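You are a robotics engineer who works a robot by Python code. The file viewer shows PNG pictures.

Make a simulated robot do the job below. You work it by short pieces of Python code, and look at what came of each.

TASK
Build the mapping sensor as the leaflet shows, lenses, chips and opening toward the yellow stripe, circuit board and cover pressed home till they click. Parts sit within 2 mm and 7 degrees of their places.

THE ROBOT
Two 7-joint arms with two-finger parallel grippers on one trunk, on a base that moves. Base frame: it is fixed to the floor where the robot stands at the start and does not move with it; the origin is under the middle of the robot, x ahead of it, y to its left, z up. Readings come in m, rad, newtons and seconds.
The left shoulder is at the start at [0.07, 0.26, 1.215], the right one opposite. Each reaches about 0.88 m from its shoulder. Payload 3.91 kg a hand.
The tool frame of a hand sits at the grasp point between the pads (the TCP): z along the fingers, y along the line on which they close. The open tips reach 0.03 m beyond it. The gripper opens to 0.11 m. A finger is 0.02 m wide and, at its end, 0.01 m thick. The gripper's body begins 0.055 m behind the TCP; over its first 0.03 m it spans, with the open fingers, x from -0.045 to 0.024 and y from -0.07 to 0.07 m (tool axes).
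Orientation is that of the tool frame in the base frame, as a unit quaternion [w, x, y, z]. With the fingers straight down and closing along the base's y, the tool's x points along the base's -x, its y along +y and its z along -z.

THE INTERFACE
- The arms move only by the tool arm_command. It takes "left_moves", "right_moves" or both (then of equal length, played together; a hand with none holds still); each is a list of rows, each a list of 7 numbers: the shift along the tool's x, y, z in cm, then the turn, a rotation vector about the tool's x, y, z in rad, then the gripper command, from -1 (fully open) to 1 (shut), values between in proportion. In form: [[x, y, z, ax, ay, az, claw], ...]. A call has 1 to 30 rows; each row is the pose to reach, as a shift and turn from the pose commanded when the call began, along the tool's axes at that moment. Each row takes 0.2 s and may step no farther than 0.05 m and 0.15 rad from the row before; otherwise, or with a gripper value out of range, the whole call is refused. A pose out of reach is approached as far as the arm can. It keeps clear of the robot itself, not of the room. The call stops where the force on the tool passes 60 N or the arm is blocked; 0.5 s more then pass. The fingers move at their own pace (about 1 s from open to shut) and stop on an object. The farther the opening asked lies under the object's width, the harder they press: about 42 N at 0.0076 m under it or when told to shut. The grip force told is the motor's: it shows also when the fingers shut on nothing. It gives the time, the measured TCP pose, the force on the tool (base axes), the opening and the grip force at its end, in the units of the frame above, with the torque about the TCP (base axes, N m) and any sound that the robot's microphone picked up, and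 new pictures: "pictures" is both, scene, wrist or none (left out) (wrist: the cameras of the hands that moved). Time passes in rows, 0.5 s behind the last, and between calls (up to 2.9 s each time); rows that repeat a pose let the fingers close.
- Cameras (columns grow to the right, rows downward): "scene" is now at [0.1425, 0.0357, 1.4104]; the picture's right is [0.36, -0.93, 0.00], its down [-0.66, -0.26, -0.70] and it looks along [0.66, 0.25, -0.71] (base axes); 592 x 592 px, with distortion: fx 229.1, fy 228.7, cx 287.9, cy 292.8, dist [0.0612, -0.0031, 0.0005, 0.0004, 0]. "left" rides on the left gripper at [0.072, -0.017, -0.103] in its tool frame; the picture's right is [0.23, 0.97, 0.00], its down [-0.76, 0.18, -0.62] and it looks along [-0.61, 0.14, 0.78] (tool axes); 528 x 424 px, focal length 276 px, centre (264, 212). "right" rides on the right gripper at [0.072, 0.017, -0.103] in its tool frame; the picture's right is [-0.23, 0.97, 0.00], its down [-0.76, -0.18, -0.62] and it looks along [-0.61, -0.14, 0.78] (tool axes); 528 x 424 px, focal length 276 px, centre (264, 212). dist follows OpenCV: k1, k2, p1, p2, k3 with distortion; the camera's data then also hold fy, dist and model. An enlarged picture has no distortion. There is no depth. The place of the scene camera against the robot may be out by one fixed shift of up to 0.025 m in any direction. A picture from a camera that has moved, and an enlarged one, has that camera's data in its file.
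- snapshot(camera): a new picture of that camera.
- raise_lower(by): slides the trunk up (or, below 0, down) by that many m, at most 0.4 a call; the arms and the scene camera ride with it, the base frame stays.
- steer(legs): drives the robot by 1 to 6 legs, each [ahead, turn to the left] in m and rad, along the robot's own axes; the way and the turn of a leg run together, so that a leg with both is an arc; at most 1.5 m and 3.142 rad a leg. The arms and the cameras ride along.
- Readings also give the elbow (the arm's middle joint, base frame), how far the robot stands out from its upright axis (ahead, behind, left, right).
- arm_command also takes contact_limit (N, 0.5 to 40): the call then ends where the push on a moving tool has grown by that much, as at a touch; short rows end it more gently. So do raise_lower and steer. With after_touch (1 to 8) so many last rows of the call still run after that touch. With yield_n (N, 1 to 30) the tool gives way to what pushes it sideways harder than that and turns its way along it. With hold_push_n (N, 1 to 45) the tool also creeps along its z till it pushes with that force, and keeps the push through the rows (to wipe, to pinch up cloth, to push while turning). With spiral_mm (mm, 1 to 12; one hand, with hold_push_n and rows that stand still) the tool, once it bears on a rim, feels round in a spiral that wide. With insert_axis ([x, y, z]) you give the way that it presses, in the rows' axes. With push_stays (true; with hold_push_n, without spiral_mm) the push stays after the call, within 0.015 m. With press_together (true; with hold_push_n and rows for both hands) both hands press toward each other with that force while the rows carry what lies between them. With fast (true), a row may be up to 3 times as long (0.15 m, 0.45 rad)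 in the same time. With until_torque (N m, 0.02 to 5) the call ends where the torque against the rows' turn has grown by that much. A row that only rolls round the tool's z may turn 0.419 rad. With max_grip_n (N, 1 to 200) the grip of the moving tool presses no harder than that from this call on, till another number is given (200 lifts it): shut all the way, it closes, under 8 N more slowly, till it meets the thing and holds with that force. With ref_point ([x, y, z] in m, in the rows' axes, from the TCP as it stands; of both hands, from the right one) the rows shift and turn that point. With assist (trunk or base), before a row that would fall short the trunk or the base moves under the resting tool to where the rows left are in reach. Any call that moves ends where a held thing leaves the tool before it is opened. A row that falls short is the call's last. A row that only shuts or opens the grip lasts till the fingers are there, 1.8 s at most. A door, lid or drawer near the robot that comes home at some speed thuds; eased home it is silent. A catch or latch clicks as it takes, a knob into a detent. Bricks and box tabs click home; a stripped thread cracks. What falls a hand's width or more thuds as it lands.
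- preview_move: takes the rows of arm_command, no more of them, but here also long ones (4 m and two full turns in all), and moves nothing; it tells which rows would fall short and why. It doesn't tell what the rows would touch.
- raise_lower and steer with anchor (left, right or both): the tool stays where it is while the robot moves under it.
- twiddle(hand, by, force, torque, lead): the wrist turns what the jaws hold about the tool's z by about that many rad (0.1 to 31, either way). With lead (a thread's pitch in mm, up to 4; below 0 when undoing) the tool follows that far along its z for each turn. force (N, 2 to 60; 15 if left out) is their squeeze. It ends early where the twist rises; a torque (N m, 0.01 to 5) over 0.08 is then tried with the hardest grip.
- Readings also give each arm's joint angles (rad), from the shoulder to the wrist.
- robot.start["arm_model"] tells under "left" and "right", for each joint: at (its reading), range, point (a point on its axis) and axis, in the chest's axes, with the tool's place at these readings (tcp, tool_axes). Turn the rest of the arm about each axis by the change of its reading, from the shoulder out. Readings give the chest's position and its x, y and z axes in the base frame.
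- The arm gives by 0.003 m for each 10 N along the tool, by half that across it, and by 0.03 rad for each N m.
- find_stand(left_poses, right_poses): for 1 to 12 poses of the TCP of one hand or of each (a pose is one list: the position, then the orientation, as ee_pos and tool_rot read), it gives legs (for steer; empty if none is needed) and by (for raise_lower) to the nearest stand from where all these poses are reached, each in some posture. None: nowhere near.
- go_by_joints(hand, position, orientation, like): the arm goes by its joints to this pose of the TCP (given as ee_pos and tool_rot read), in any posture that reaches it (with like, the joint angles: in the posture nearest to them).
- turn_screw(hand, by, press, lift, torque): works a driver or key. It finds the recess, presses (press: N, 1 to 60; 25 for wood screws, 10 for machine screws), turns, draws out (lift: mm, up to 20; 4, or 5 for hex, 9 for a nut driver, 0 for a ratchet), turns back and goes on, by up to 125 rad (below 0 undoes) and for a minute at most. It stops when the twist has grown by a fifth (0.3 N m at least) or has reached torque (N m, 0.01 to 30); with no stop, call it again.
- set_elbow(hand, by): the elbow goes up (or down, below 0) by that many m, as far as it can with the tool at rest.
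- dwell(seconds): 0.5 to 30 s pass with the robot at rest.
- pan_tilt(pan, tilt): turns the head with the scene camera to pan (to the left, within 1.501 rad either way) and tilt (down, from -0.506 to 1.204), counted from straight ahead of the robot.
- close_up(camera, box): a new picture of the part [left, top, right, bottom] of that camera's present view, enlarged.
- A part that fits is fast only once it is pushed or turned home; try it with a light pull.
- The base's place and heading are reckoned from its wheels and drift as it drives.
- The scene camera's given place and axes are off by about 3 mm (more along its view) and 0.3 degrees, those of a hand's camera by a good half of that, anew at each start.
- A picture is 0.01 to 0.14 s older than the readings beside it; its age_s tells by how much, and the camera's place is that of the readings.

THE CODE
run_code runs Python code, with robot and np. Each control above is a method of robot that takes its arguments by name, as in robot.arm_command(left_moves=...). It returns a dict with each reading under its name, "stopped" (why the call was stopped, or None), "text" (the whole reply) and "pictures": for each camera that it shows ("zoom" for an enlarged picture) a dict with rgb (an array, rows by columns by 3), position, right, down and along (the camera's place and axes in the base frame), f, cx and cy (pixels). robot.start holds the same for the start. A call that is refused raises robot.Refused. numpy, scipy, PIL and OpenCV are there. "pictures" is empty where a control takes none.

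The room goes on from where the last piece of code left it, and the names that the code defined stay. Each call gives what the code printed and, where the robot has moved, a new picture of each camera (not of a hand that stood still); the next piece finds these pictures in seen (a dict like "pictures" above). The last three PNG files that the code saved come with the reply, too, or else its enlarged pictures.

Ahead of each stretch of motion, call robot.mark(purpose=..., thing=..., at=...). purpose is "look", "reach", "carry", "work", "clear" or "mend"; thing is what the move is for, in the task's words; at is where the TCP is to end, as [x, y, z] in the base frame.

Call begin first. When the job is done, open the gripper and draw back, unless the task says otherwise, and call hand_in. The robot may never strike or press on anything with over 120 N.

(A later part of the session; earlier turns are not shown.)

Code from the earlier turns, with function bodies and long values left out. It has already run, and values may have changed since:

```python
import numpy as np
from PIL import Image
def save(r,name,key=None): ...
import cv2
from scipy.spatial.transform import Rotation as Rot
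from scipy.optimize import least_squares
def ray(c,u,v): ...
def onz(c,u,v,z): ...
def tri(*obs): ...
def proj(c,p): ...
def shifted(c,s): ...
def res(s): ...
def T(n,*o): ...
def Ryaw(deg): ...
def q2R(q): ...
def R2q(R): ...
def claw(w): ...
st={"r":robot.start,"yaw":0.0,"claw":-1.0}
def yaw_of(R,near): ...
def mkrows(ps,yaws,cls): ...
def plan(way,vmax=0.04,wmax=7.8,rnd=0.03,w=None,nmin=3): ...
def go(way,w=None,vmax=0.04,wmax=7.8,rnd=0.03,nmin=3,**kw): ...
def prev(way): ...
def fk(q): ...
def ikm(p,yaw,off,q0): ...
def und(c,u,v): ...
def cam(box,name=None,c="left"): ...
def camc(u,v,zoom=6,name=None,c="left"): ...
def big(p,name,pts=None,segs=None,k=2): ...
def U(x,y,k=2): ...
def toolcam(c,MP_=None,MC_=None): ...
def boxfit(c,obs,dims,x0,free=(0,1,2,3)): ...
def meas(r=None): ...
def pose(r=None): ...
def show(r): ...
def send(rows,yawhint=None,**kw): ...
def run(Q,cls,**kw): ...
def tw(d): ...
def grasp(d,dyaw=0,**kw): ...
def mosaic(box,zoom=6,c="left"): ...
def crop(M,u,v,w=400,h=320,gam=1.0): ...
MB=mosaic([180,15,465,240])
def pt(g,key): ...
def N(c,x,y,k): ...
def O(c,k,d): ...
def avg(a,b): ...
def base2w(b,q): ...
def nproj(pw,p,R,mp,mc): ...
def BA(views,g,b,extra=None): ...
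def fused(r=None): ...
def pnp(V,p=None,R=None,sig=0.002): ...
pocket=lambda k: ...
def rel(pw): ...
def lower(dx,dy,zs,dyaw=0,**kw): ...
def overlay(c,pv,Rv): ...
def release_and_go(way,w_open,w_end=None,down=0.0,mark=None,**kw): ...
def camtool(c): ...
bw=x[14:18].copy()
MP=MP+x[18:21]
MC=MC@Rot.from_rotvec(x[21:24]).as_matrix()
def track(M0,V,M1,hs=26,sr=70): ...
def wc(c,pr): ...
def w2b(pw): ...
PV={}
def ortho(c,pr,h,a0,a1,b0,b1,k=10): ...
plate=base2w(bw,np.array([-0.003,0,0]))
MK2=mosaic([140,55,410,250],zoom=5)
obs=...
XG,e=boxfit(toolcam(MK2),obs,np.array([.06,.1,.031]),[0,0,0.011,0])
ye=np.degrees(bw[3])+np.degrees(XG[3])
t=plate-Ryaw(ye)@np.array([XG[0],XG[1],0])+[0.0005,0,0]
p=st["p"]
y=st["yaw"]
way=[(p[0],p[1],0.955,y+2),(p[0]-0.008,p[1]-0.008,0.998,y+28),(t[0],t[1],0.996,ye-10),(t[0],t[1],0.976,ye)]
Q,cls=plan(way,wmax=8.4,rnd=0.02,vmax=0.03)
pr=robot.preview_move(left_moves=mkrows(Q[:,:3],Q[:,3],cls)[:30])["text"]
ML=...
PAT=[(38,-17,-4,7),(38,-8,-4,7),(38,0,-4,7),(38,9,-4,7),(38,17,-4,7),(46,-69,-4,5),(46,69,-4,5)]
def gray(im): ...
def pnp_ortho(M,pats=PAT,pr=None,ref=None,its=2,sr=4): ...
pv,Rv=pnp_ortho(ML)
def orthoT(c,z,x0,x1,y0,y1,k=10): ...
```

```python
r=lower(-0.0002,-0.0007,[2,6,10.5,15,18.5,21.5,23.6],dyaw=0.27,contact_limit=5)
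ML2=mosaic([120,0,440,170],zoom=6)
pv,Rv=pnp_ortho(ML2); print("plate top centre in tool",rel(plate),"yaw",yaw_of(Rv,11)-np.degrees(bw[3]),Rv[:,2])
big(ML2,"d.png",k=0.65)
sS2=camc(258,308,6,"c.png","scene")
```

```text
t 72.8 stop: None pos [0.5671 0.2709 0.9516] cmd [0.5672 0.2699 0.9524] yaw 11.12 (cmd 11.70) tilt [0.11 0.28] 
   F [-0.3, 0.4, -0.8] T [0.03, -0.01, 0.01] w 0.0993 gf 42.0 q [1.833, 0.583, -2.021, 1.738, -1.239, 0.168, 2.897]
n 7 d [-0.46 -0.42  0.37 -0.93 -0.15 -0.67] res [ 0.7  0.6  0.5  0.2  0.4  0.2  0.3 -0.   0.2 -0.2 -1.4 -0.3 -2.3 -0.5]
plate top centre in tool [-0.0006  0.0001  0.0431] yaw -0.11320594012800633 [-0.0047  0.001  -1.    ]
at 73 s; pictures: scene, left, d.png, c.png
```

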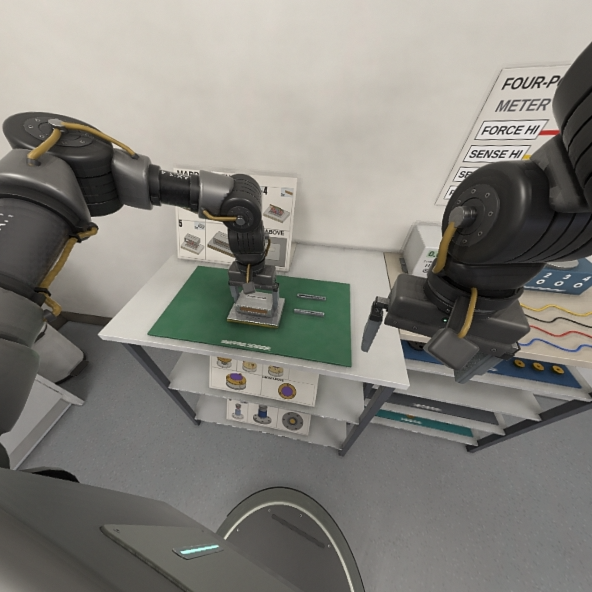

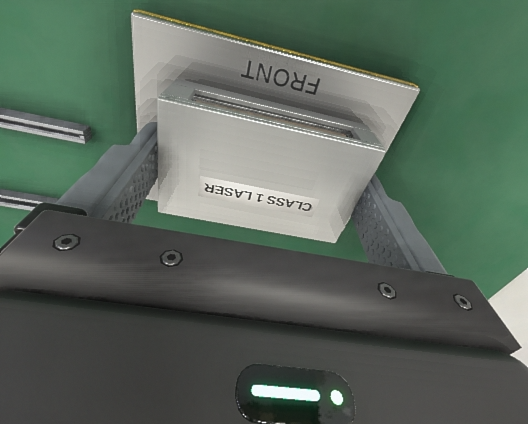

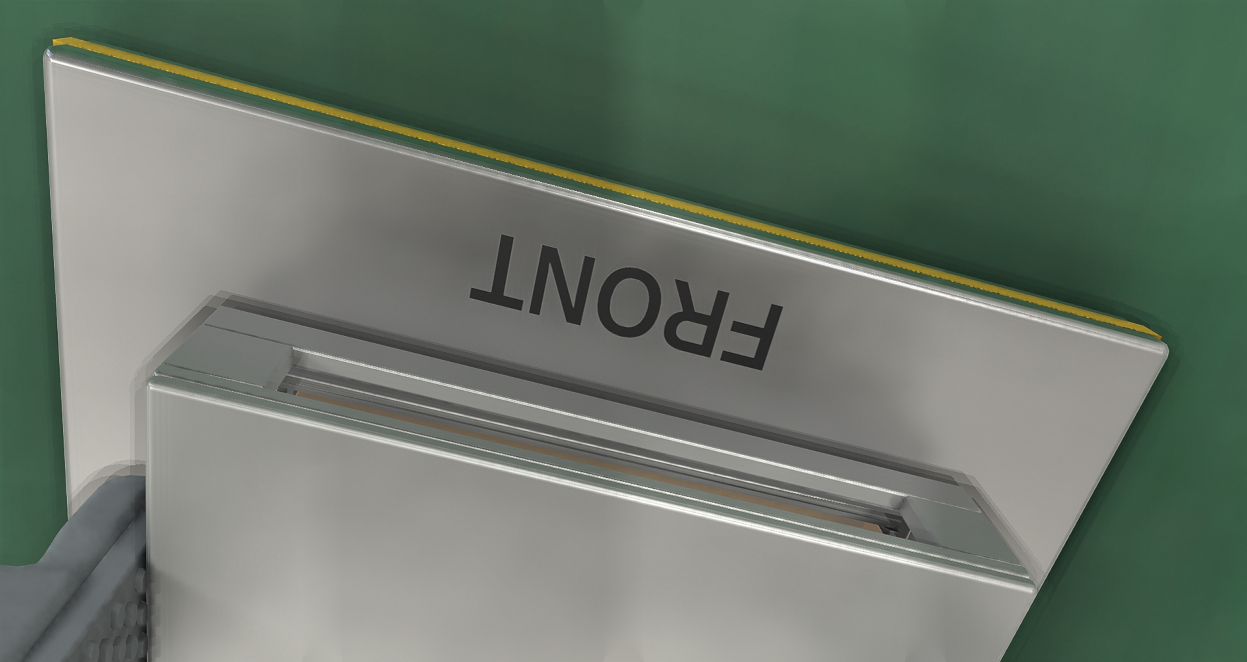

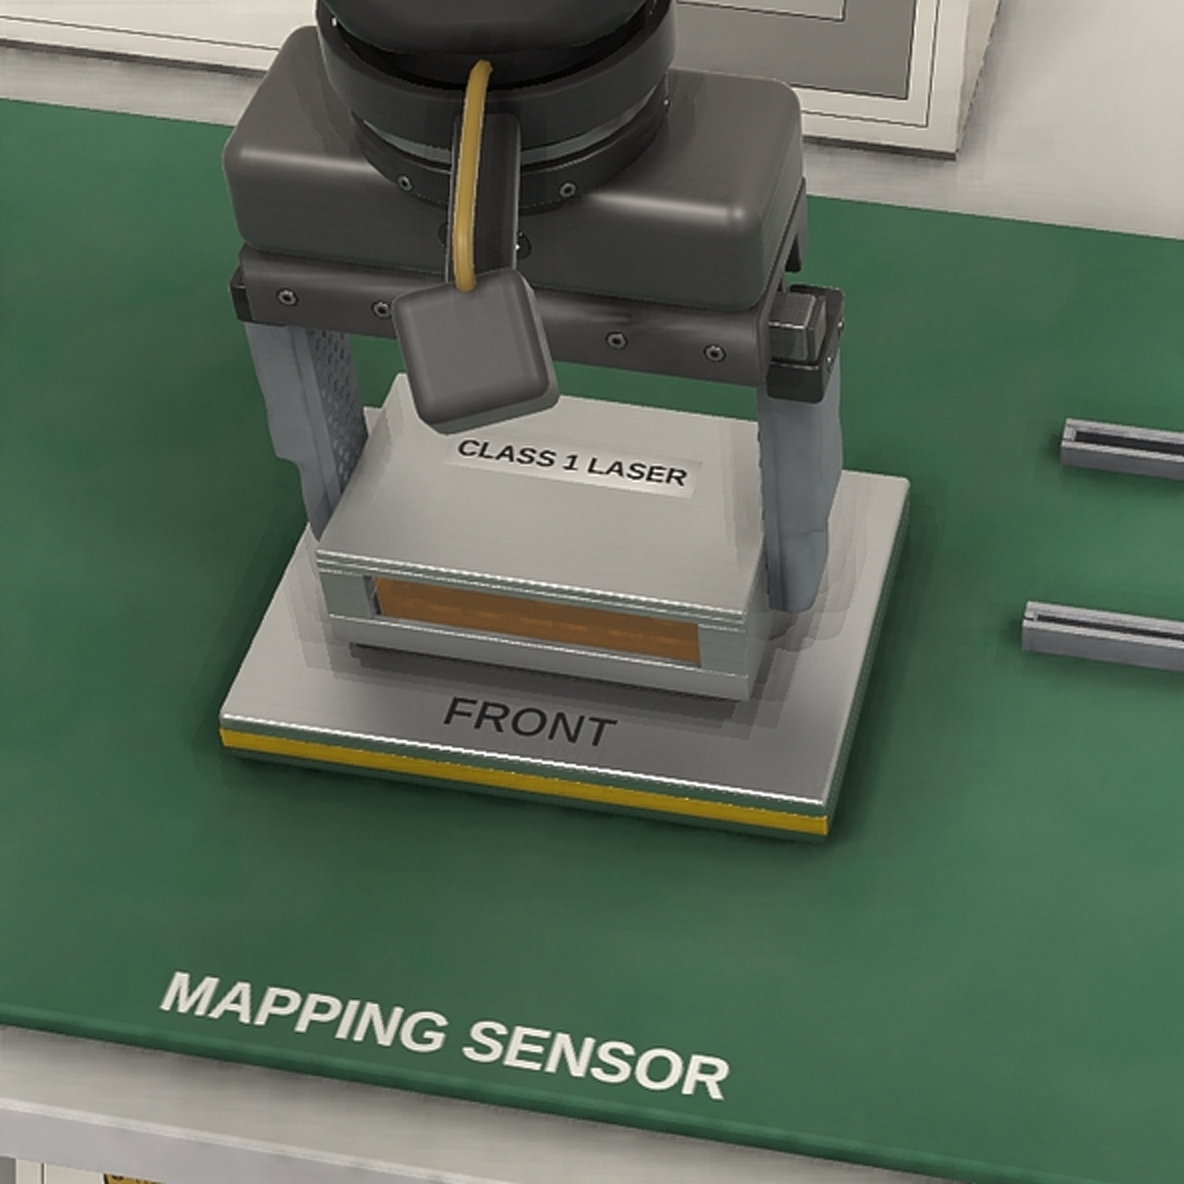

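```python
robot.mark(purpose="work",thing="cover",at=[float(v) for v in tw([0,0,0.0055])])
r=lower(-0.0001,-0.0001,[0.3,0.8,1.8,3,4.2,5.4,6.4,7.2],dyaw=0.4,contact_limit=12)
ML3=mosaic([120,0,440,170],zoom=6)
pv,Rv=pnp_ortho(ML3); print("plate top centre in tool",rel(plate),"yaw",yaw_of(Rv,11)-np.degrees(bw[3]),Rv[:,2])
big(ML3,"d.png",k=0.65)
sS2=camc(258,308,6,"c.png","scene")
```

```text
t 74.6 stop: None pos [0.5659 0.2697 0.9467] cmd [0.5673 0.2698 0.9452] yaw 11.51 (cmd 12.10) tilt [ 0.18 -0.03] 
   F [1.2, 2.5, 3.0] T [0.03, -0.05, -0.09] w 0.0993 gf 41.7 q [1.822, 0.581, -2.019, 1.737, -1.236, 0.155, 2.906]
n 7 d [ 0.71  0.4   0.73 -0.85 -0.14 -1.1 ] res [ 0.6  0.5  0.5  0.2  0.3  0.1  0.3 -0.1  0.2 -0.3 -1.3 -0.1 -1.7 -0.2]
plate top centre in tool [-0.0005  0.0005  0.0386] yaw 0.25633768881379204 [ 0.0007  0.0023 -1.    ]
at 75 s; pictures: scene, left, d.png, c.png
```

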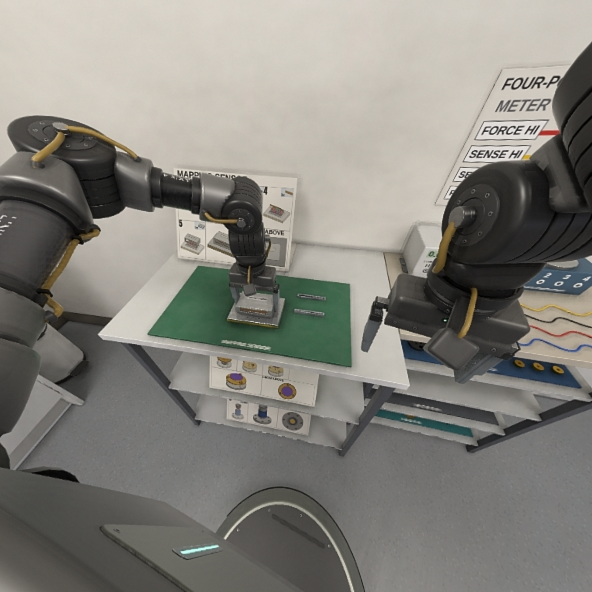

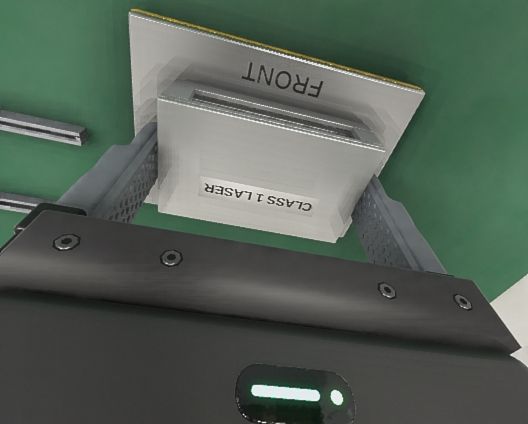

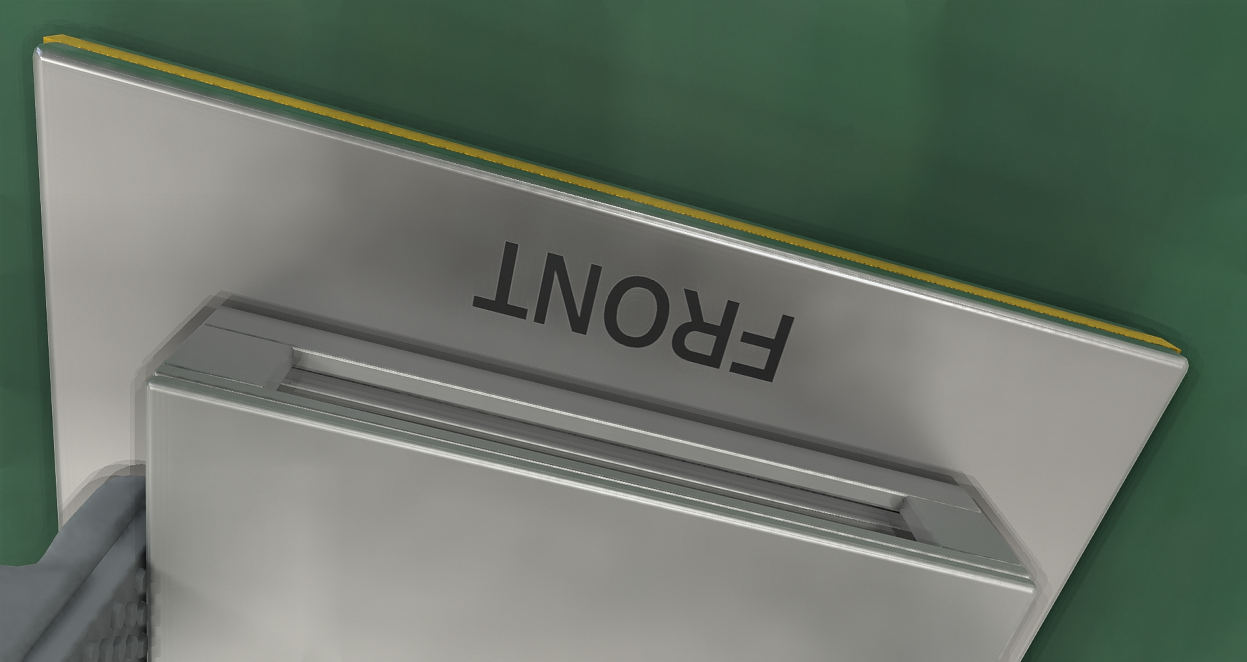

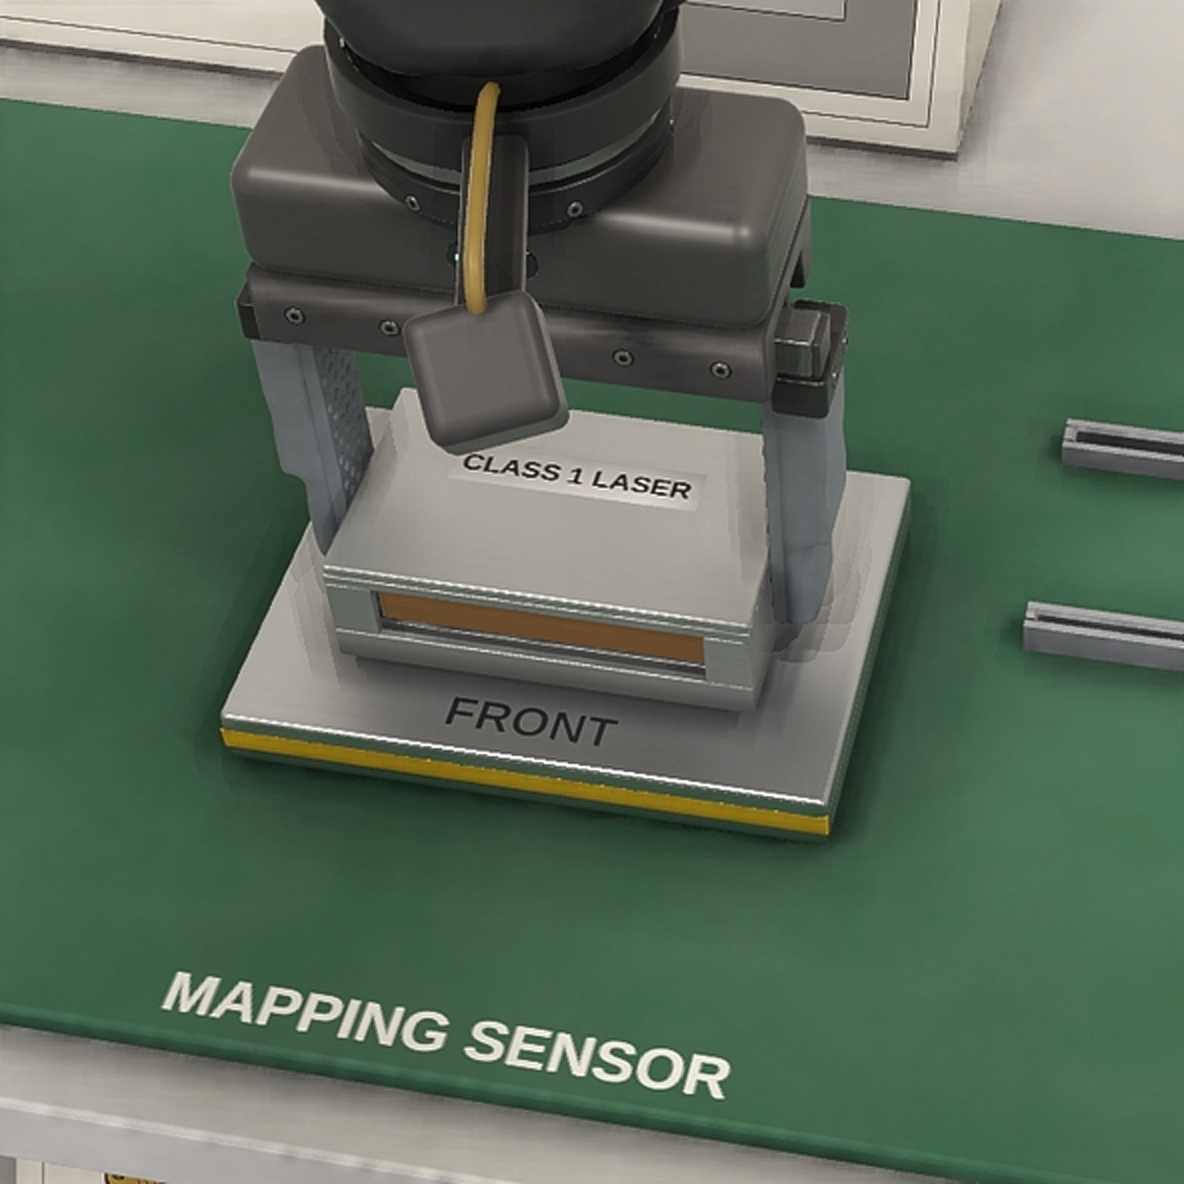

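```python
c=st["claw"]
r=send([[0,0,z/10,0,0,0,c] for z in (1.5,3,4.5,6,7,7,7)])
ML4=mosaic([120,0,440,170],zoom=6)
pv,Rv=pnp_ortho(ML4); print("plate top centre in tool",rel(plate),"yaw",yaw_of(Rv,11)-np.degrees(bw[3]),Rv[:,2])
big(ML4,"d.png",k=0.65)
```

```text
t 76.1 stop: None pos [0.5664 0.2714 0.9462] cmd [0.5673 0.2698 0.9382] yaw 11.49 (cmd 12.10) tilt [ 0.13 -0.08] 
   F [1.5, 5.9, 17.4] T [-0.56, -0.04, 0.02] w 0.0993 gf 41.8 q [1.817, 0.583, -2.019, 1.731, -1.236, 0.152, 2.899]
    ['heard: snap']
n 7 d [ 0.32 -0.79  0.04 -1.08 -0.16 -1.17] res [ 0.7  0.6  0.5  0.2  0.3  0.2  0.3 -0.1  0.2 -0.3 -1.7 -0.2 -2.6 -0.3]
plate top centre in tool [-0.0003  0.0001  0.0374] yaw 0.2367592842793922 [ 0.0015  0.0011 -1.    ]
at 76 s; pictures: scene, d.png
```

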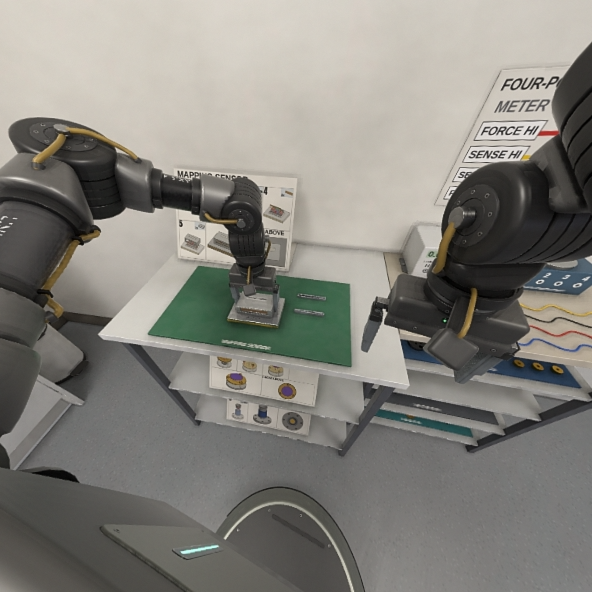

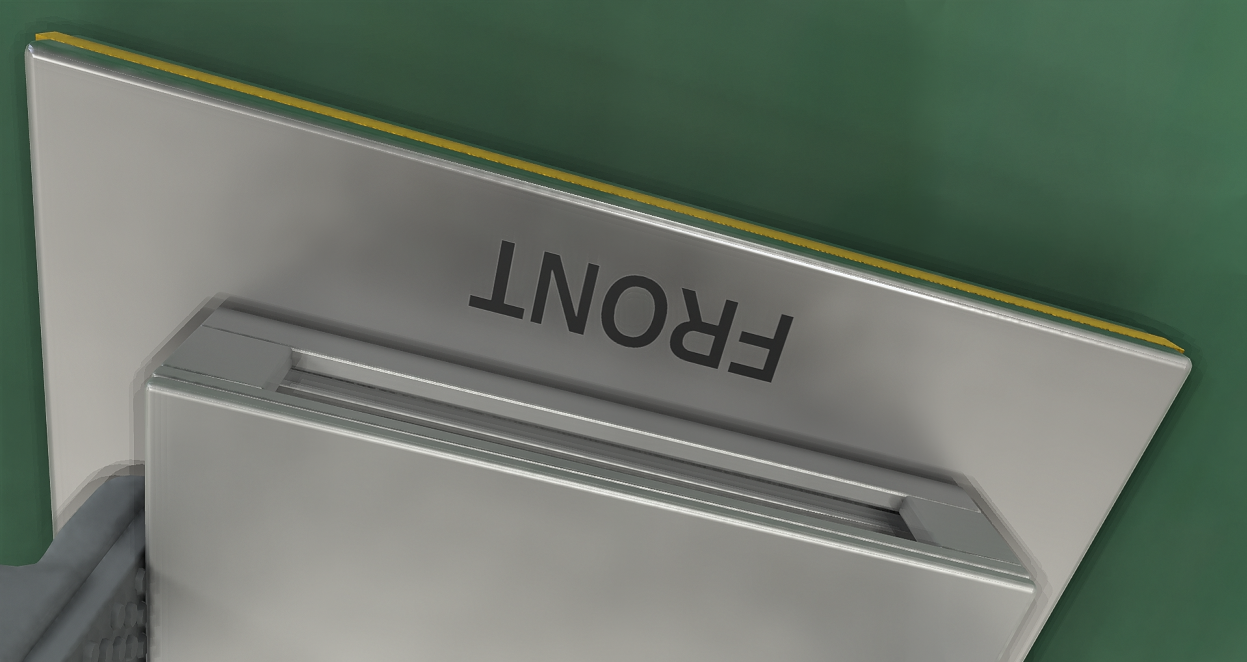

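```python
r=send([[0,0,z/10,0,0,0,c] for z in (-3,-6,-8.3,-9.6,-9.6,-9.6)])
ML5=mosaic([120,0,440,170],zoom=6)
pv,Rv=pnp_ortho(ML5); print("plate top centre in tool",rel(plate),"yaw",yaw_of(Rv,11)-np.degrees(bw[3]),Rv[:,2])
big(ML5,"d.png",k=0.65)
```

```text
t 77.4 stop: None pos [0.5663 0.2713 0.9461] cmd [0.5673 0.2698 0.9478] yaw 11.52 (cmd 12.10) tilt [0.12 0.02] 
   F [2.8, -2.3, -7.1] T [0.48, -0.09, -0.28] w 0.0993 gf 42.1 q [1.817, 0.585, -2.014, 1.738, -1.237, 0.152, 2.904]
n 7 d [ 0.39 -0.73  0.02 -1.   -0.16 -1.67] res [ 0.7  0.6  0.5  0.2  0.3  0.2  0.3 -0.1  0.2 -0.3 -1.5 -0.2 -2.1 -0.3]
plate top centre in tool [-0.0003  0.0001  0.0373] yaw 0.22904951130730566 [-0.0002  0.001  -1.    ]
at 78 s; pictures: scene, d.png
```

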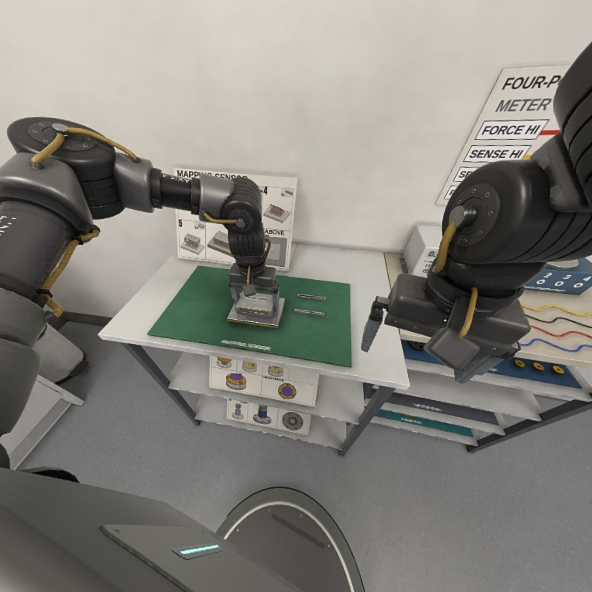

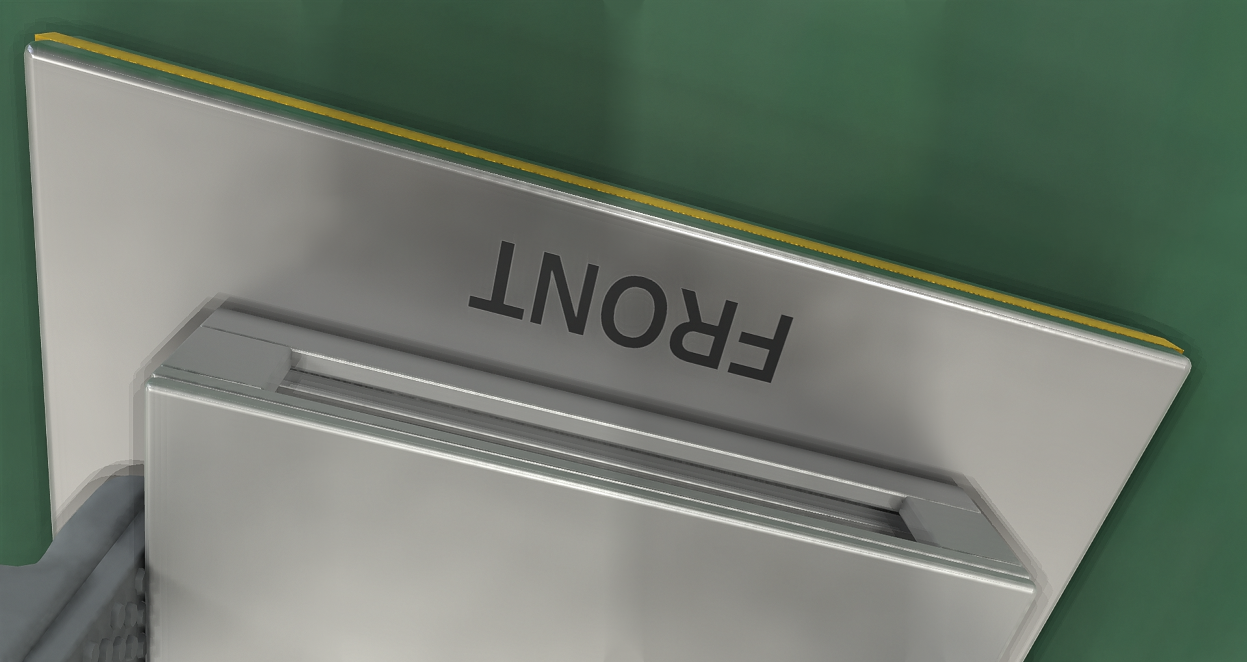

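```python
p=st["p"]; y=st["yaw"]
robot.mark(purpose="clear",thing="cover",at=[float(p[0]),float(p[1]+0.03),1.08])
r=send([[0,0,0.22,0,0,0,c],[0,0,0.22,0,0,0,-1]])
assert r["left_grip_width"]>0.104
p=st["p"]
r=go([(p[0],p[1],1.02,y),(p[0],p[1]+0.03,1.08,0)],rnd=0.03)
sF=camc(258,308,6,"c.png","scene")
sG=camc(257,306,12,"a.png","scene")
```

```text
t 78.5 stop: None pos [0.5653 0.2696 0.9448] cmd [0.5673 0.2698 0.9456] yaw 11.62 (cmd 12.10) tilt [-0.   -0.01] 
   F [-0.4, -0.5, 0.1] T [0.0, 0.02, -0.02] w 0.1102 gf 0.1 q [1.813, 0.585, -2.012, 1.74, -1.237, 0.148, 2.909]
t 80.3 stop: None pos [0.5671 0.3017 1.0805] cmd [0.5673 0.2998 1.08  ] yaw -0.30 (cmd -0.00) tilt [0.06 0.15] 
   F [0.2, -0.6, -0.5] T [0.01, 0.01, 0.02] w 0.1102 gf 0.1 q [2.168, 0.597, -2.142, 1.737, -1.286, 0.445, 2.627]
at 80 s; pictures: scene, left, c.png, a.png
```

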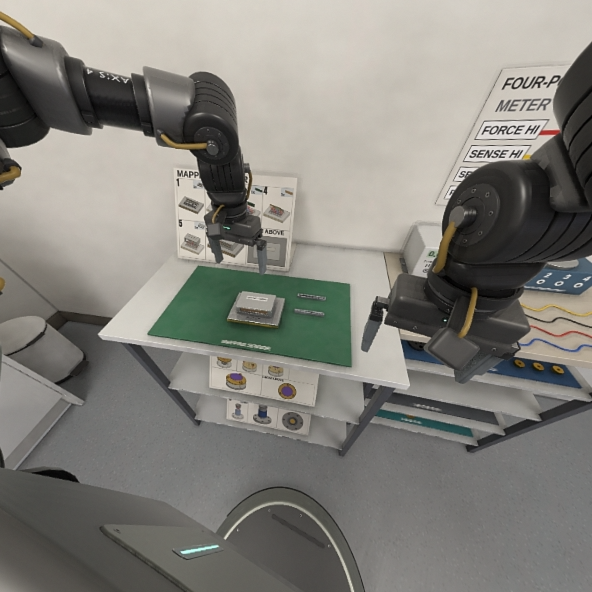

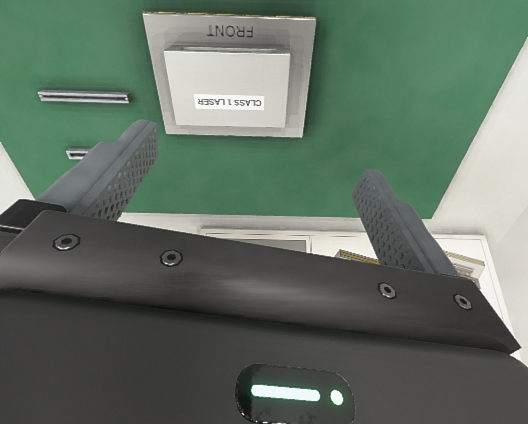

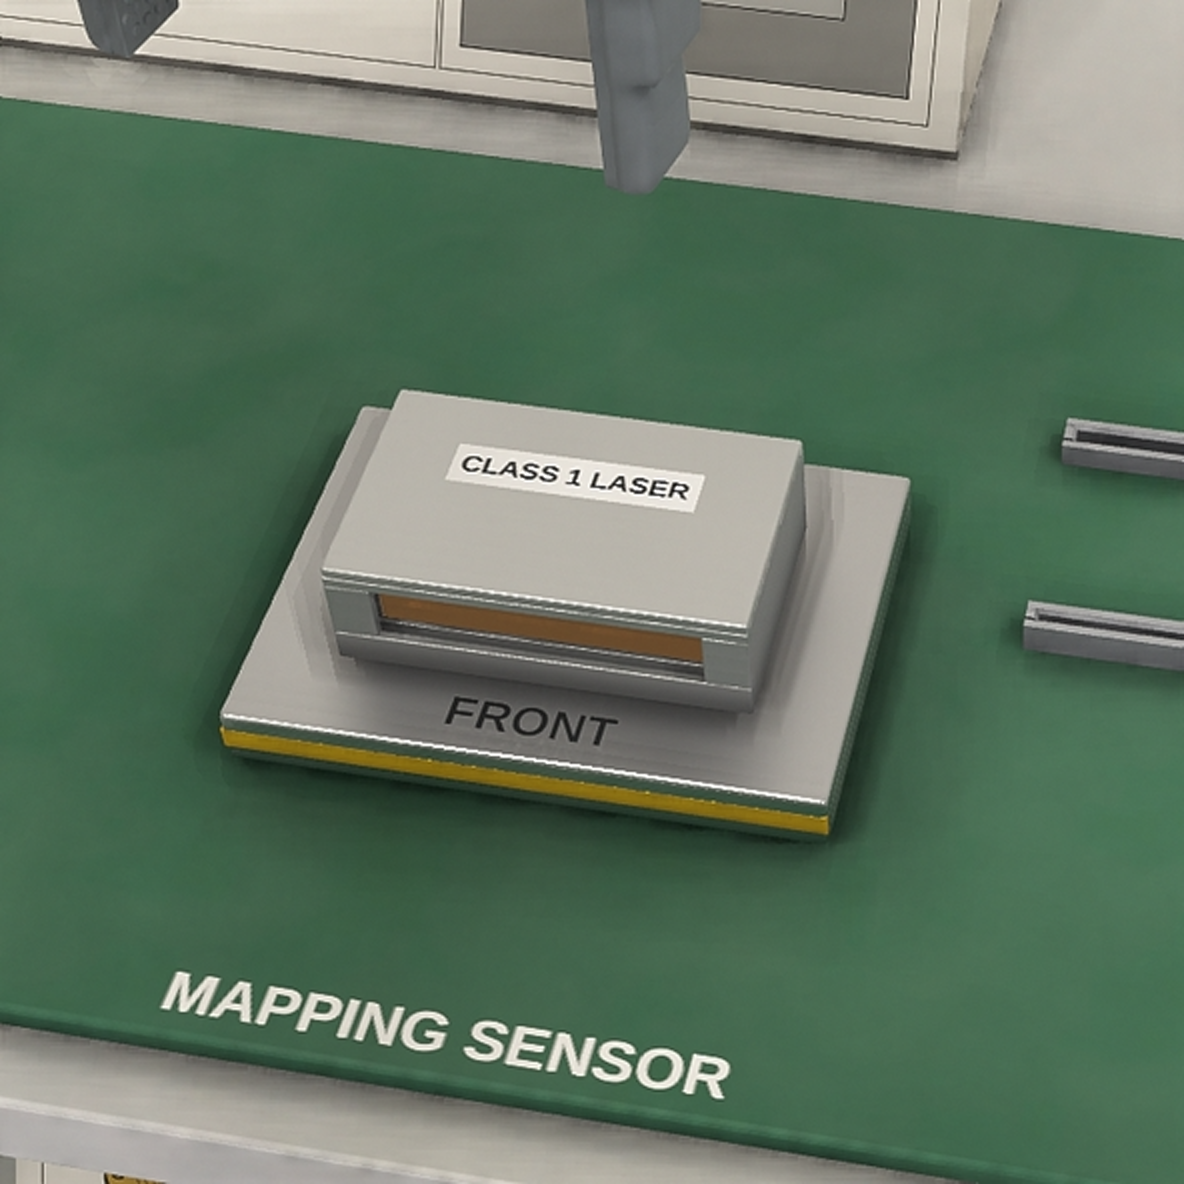

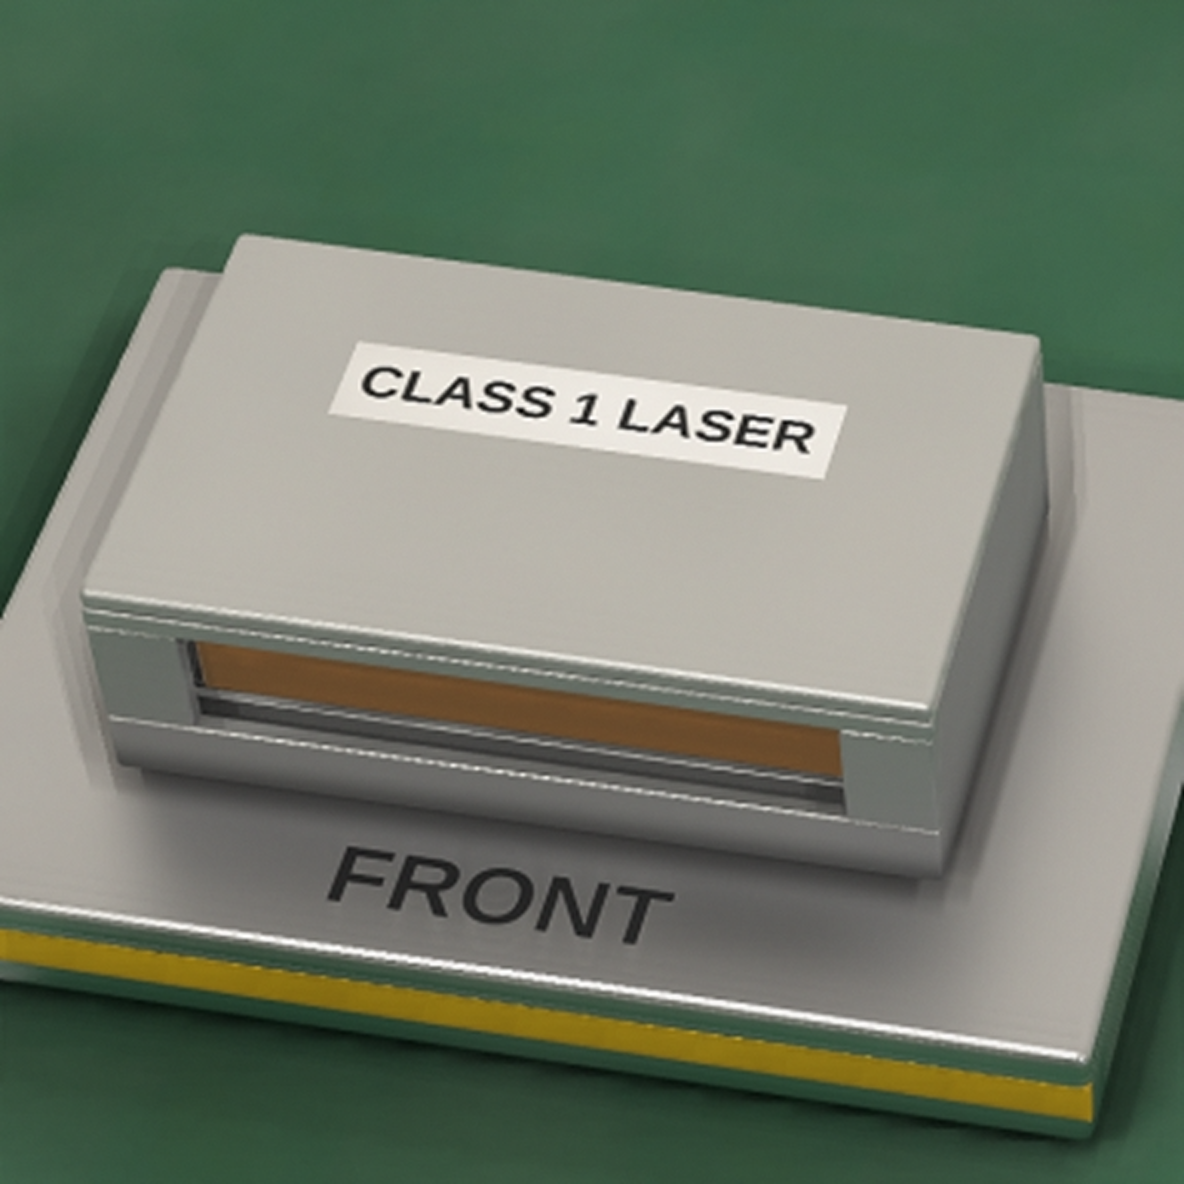

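```python
MZ=mosaic([130,0,330,150],zoom=6); pv,Rv=pnp_ortho(MZ)
im=ortho(MZ,(pv,Rv),0.027,-45,40,-60,60); cv2.rectangle(im,(100,120),(1100,720),(255,0,255),1); Image.fromarray(im).save("a.png")
s=camc(222,195,10,"b.png","scene")
```

```text
n 7 d [ 0.02 -1.17  0.11 -0.25 -0.04 -1.53] res [ 0.6  0.6  0.5  0.6  0.4  0.4  0.2  0.2  0.2  0.2 -1.4 -2.  -5.2 -1.6]
at 80 s; pictures: a.png, b.png
```

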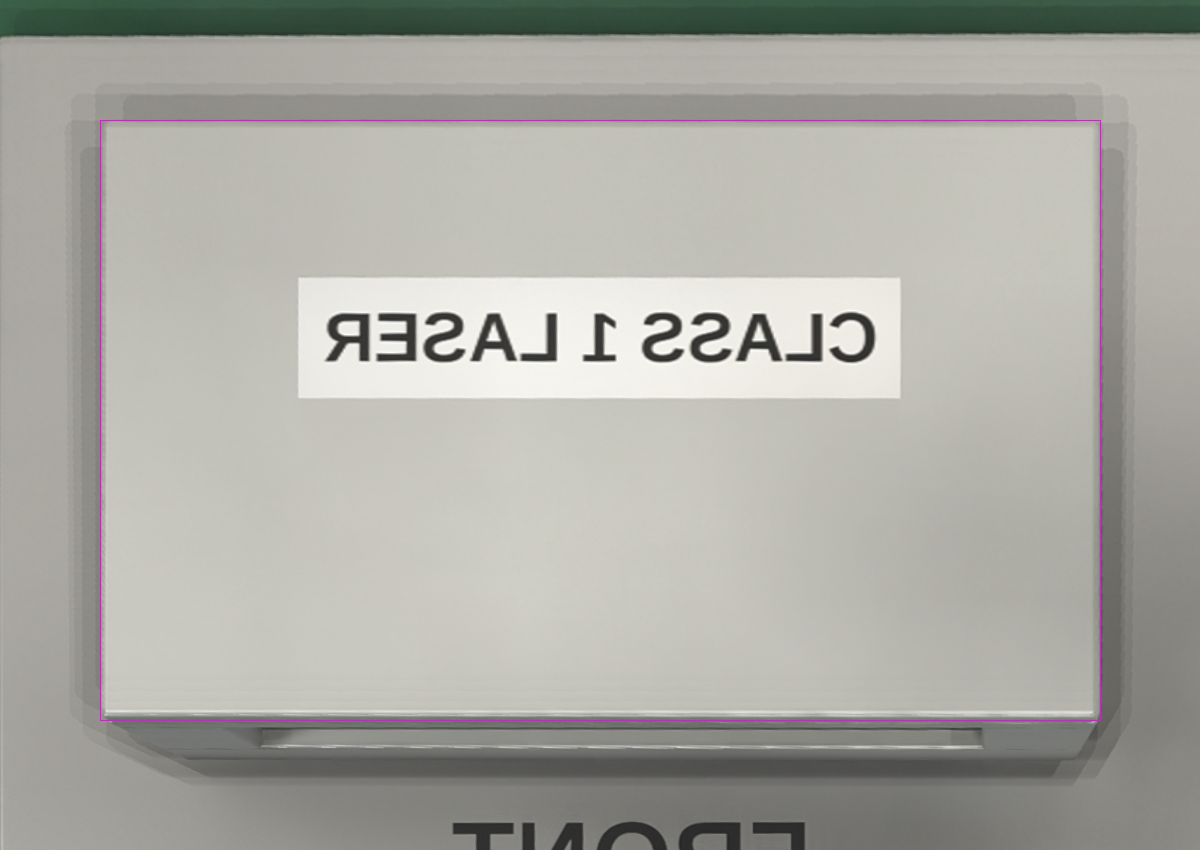

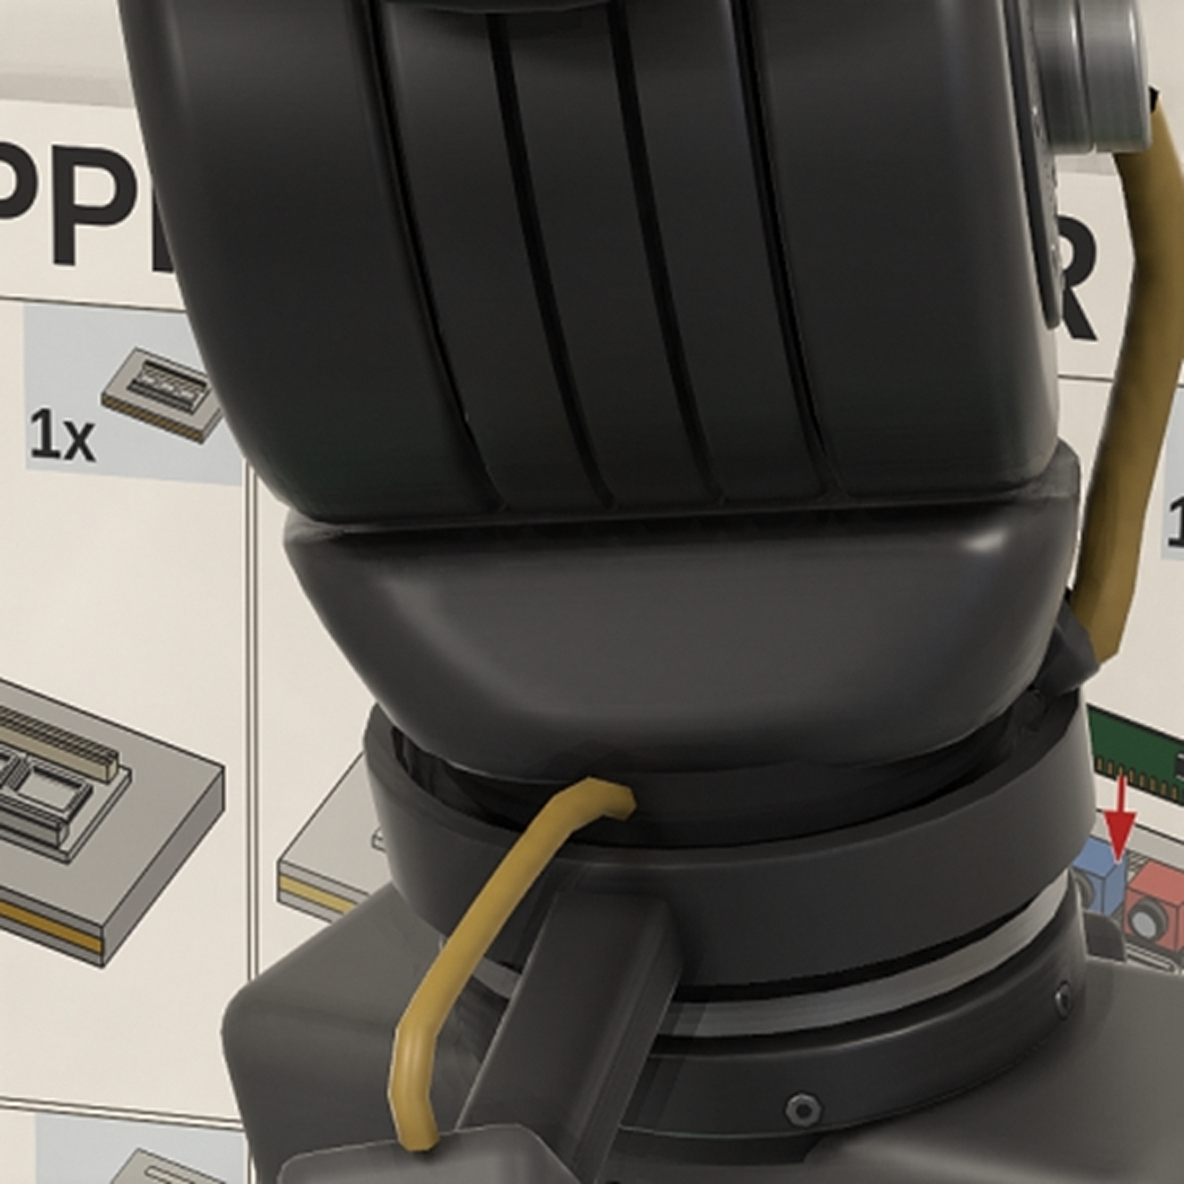

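Request:
hand_in()

```text
Handed in.
```

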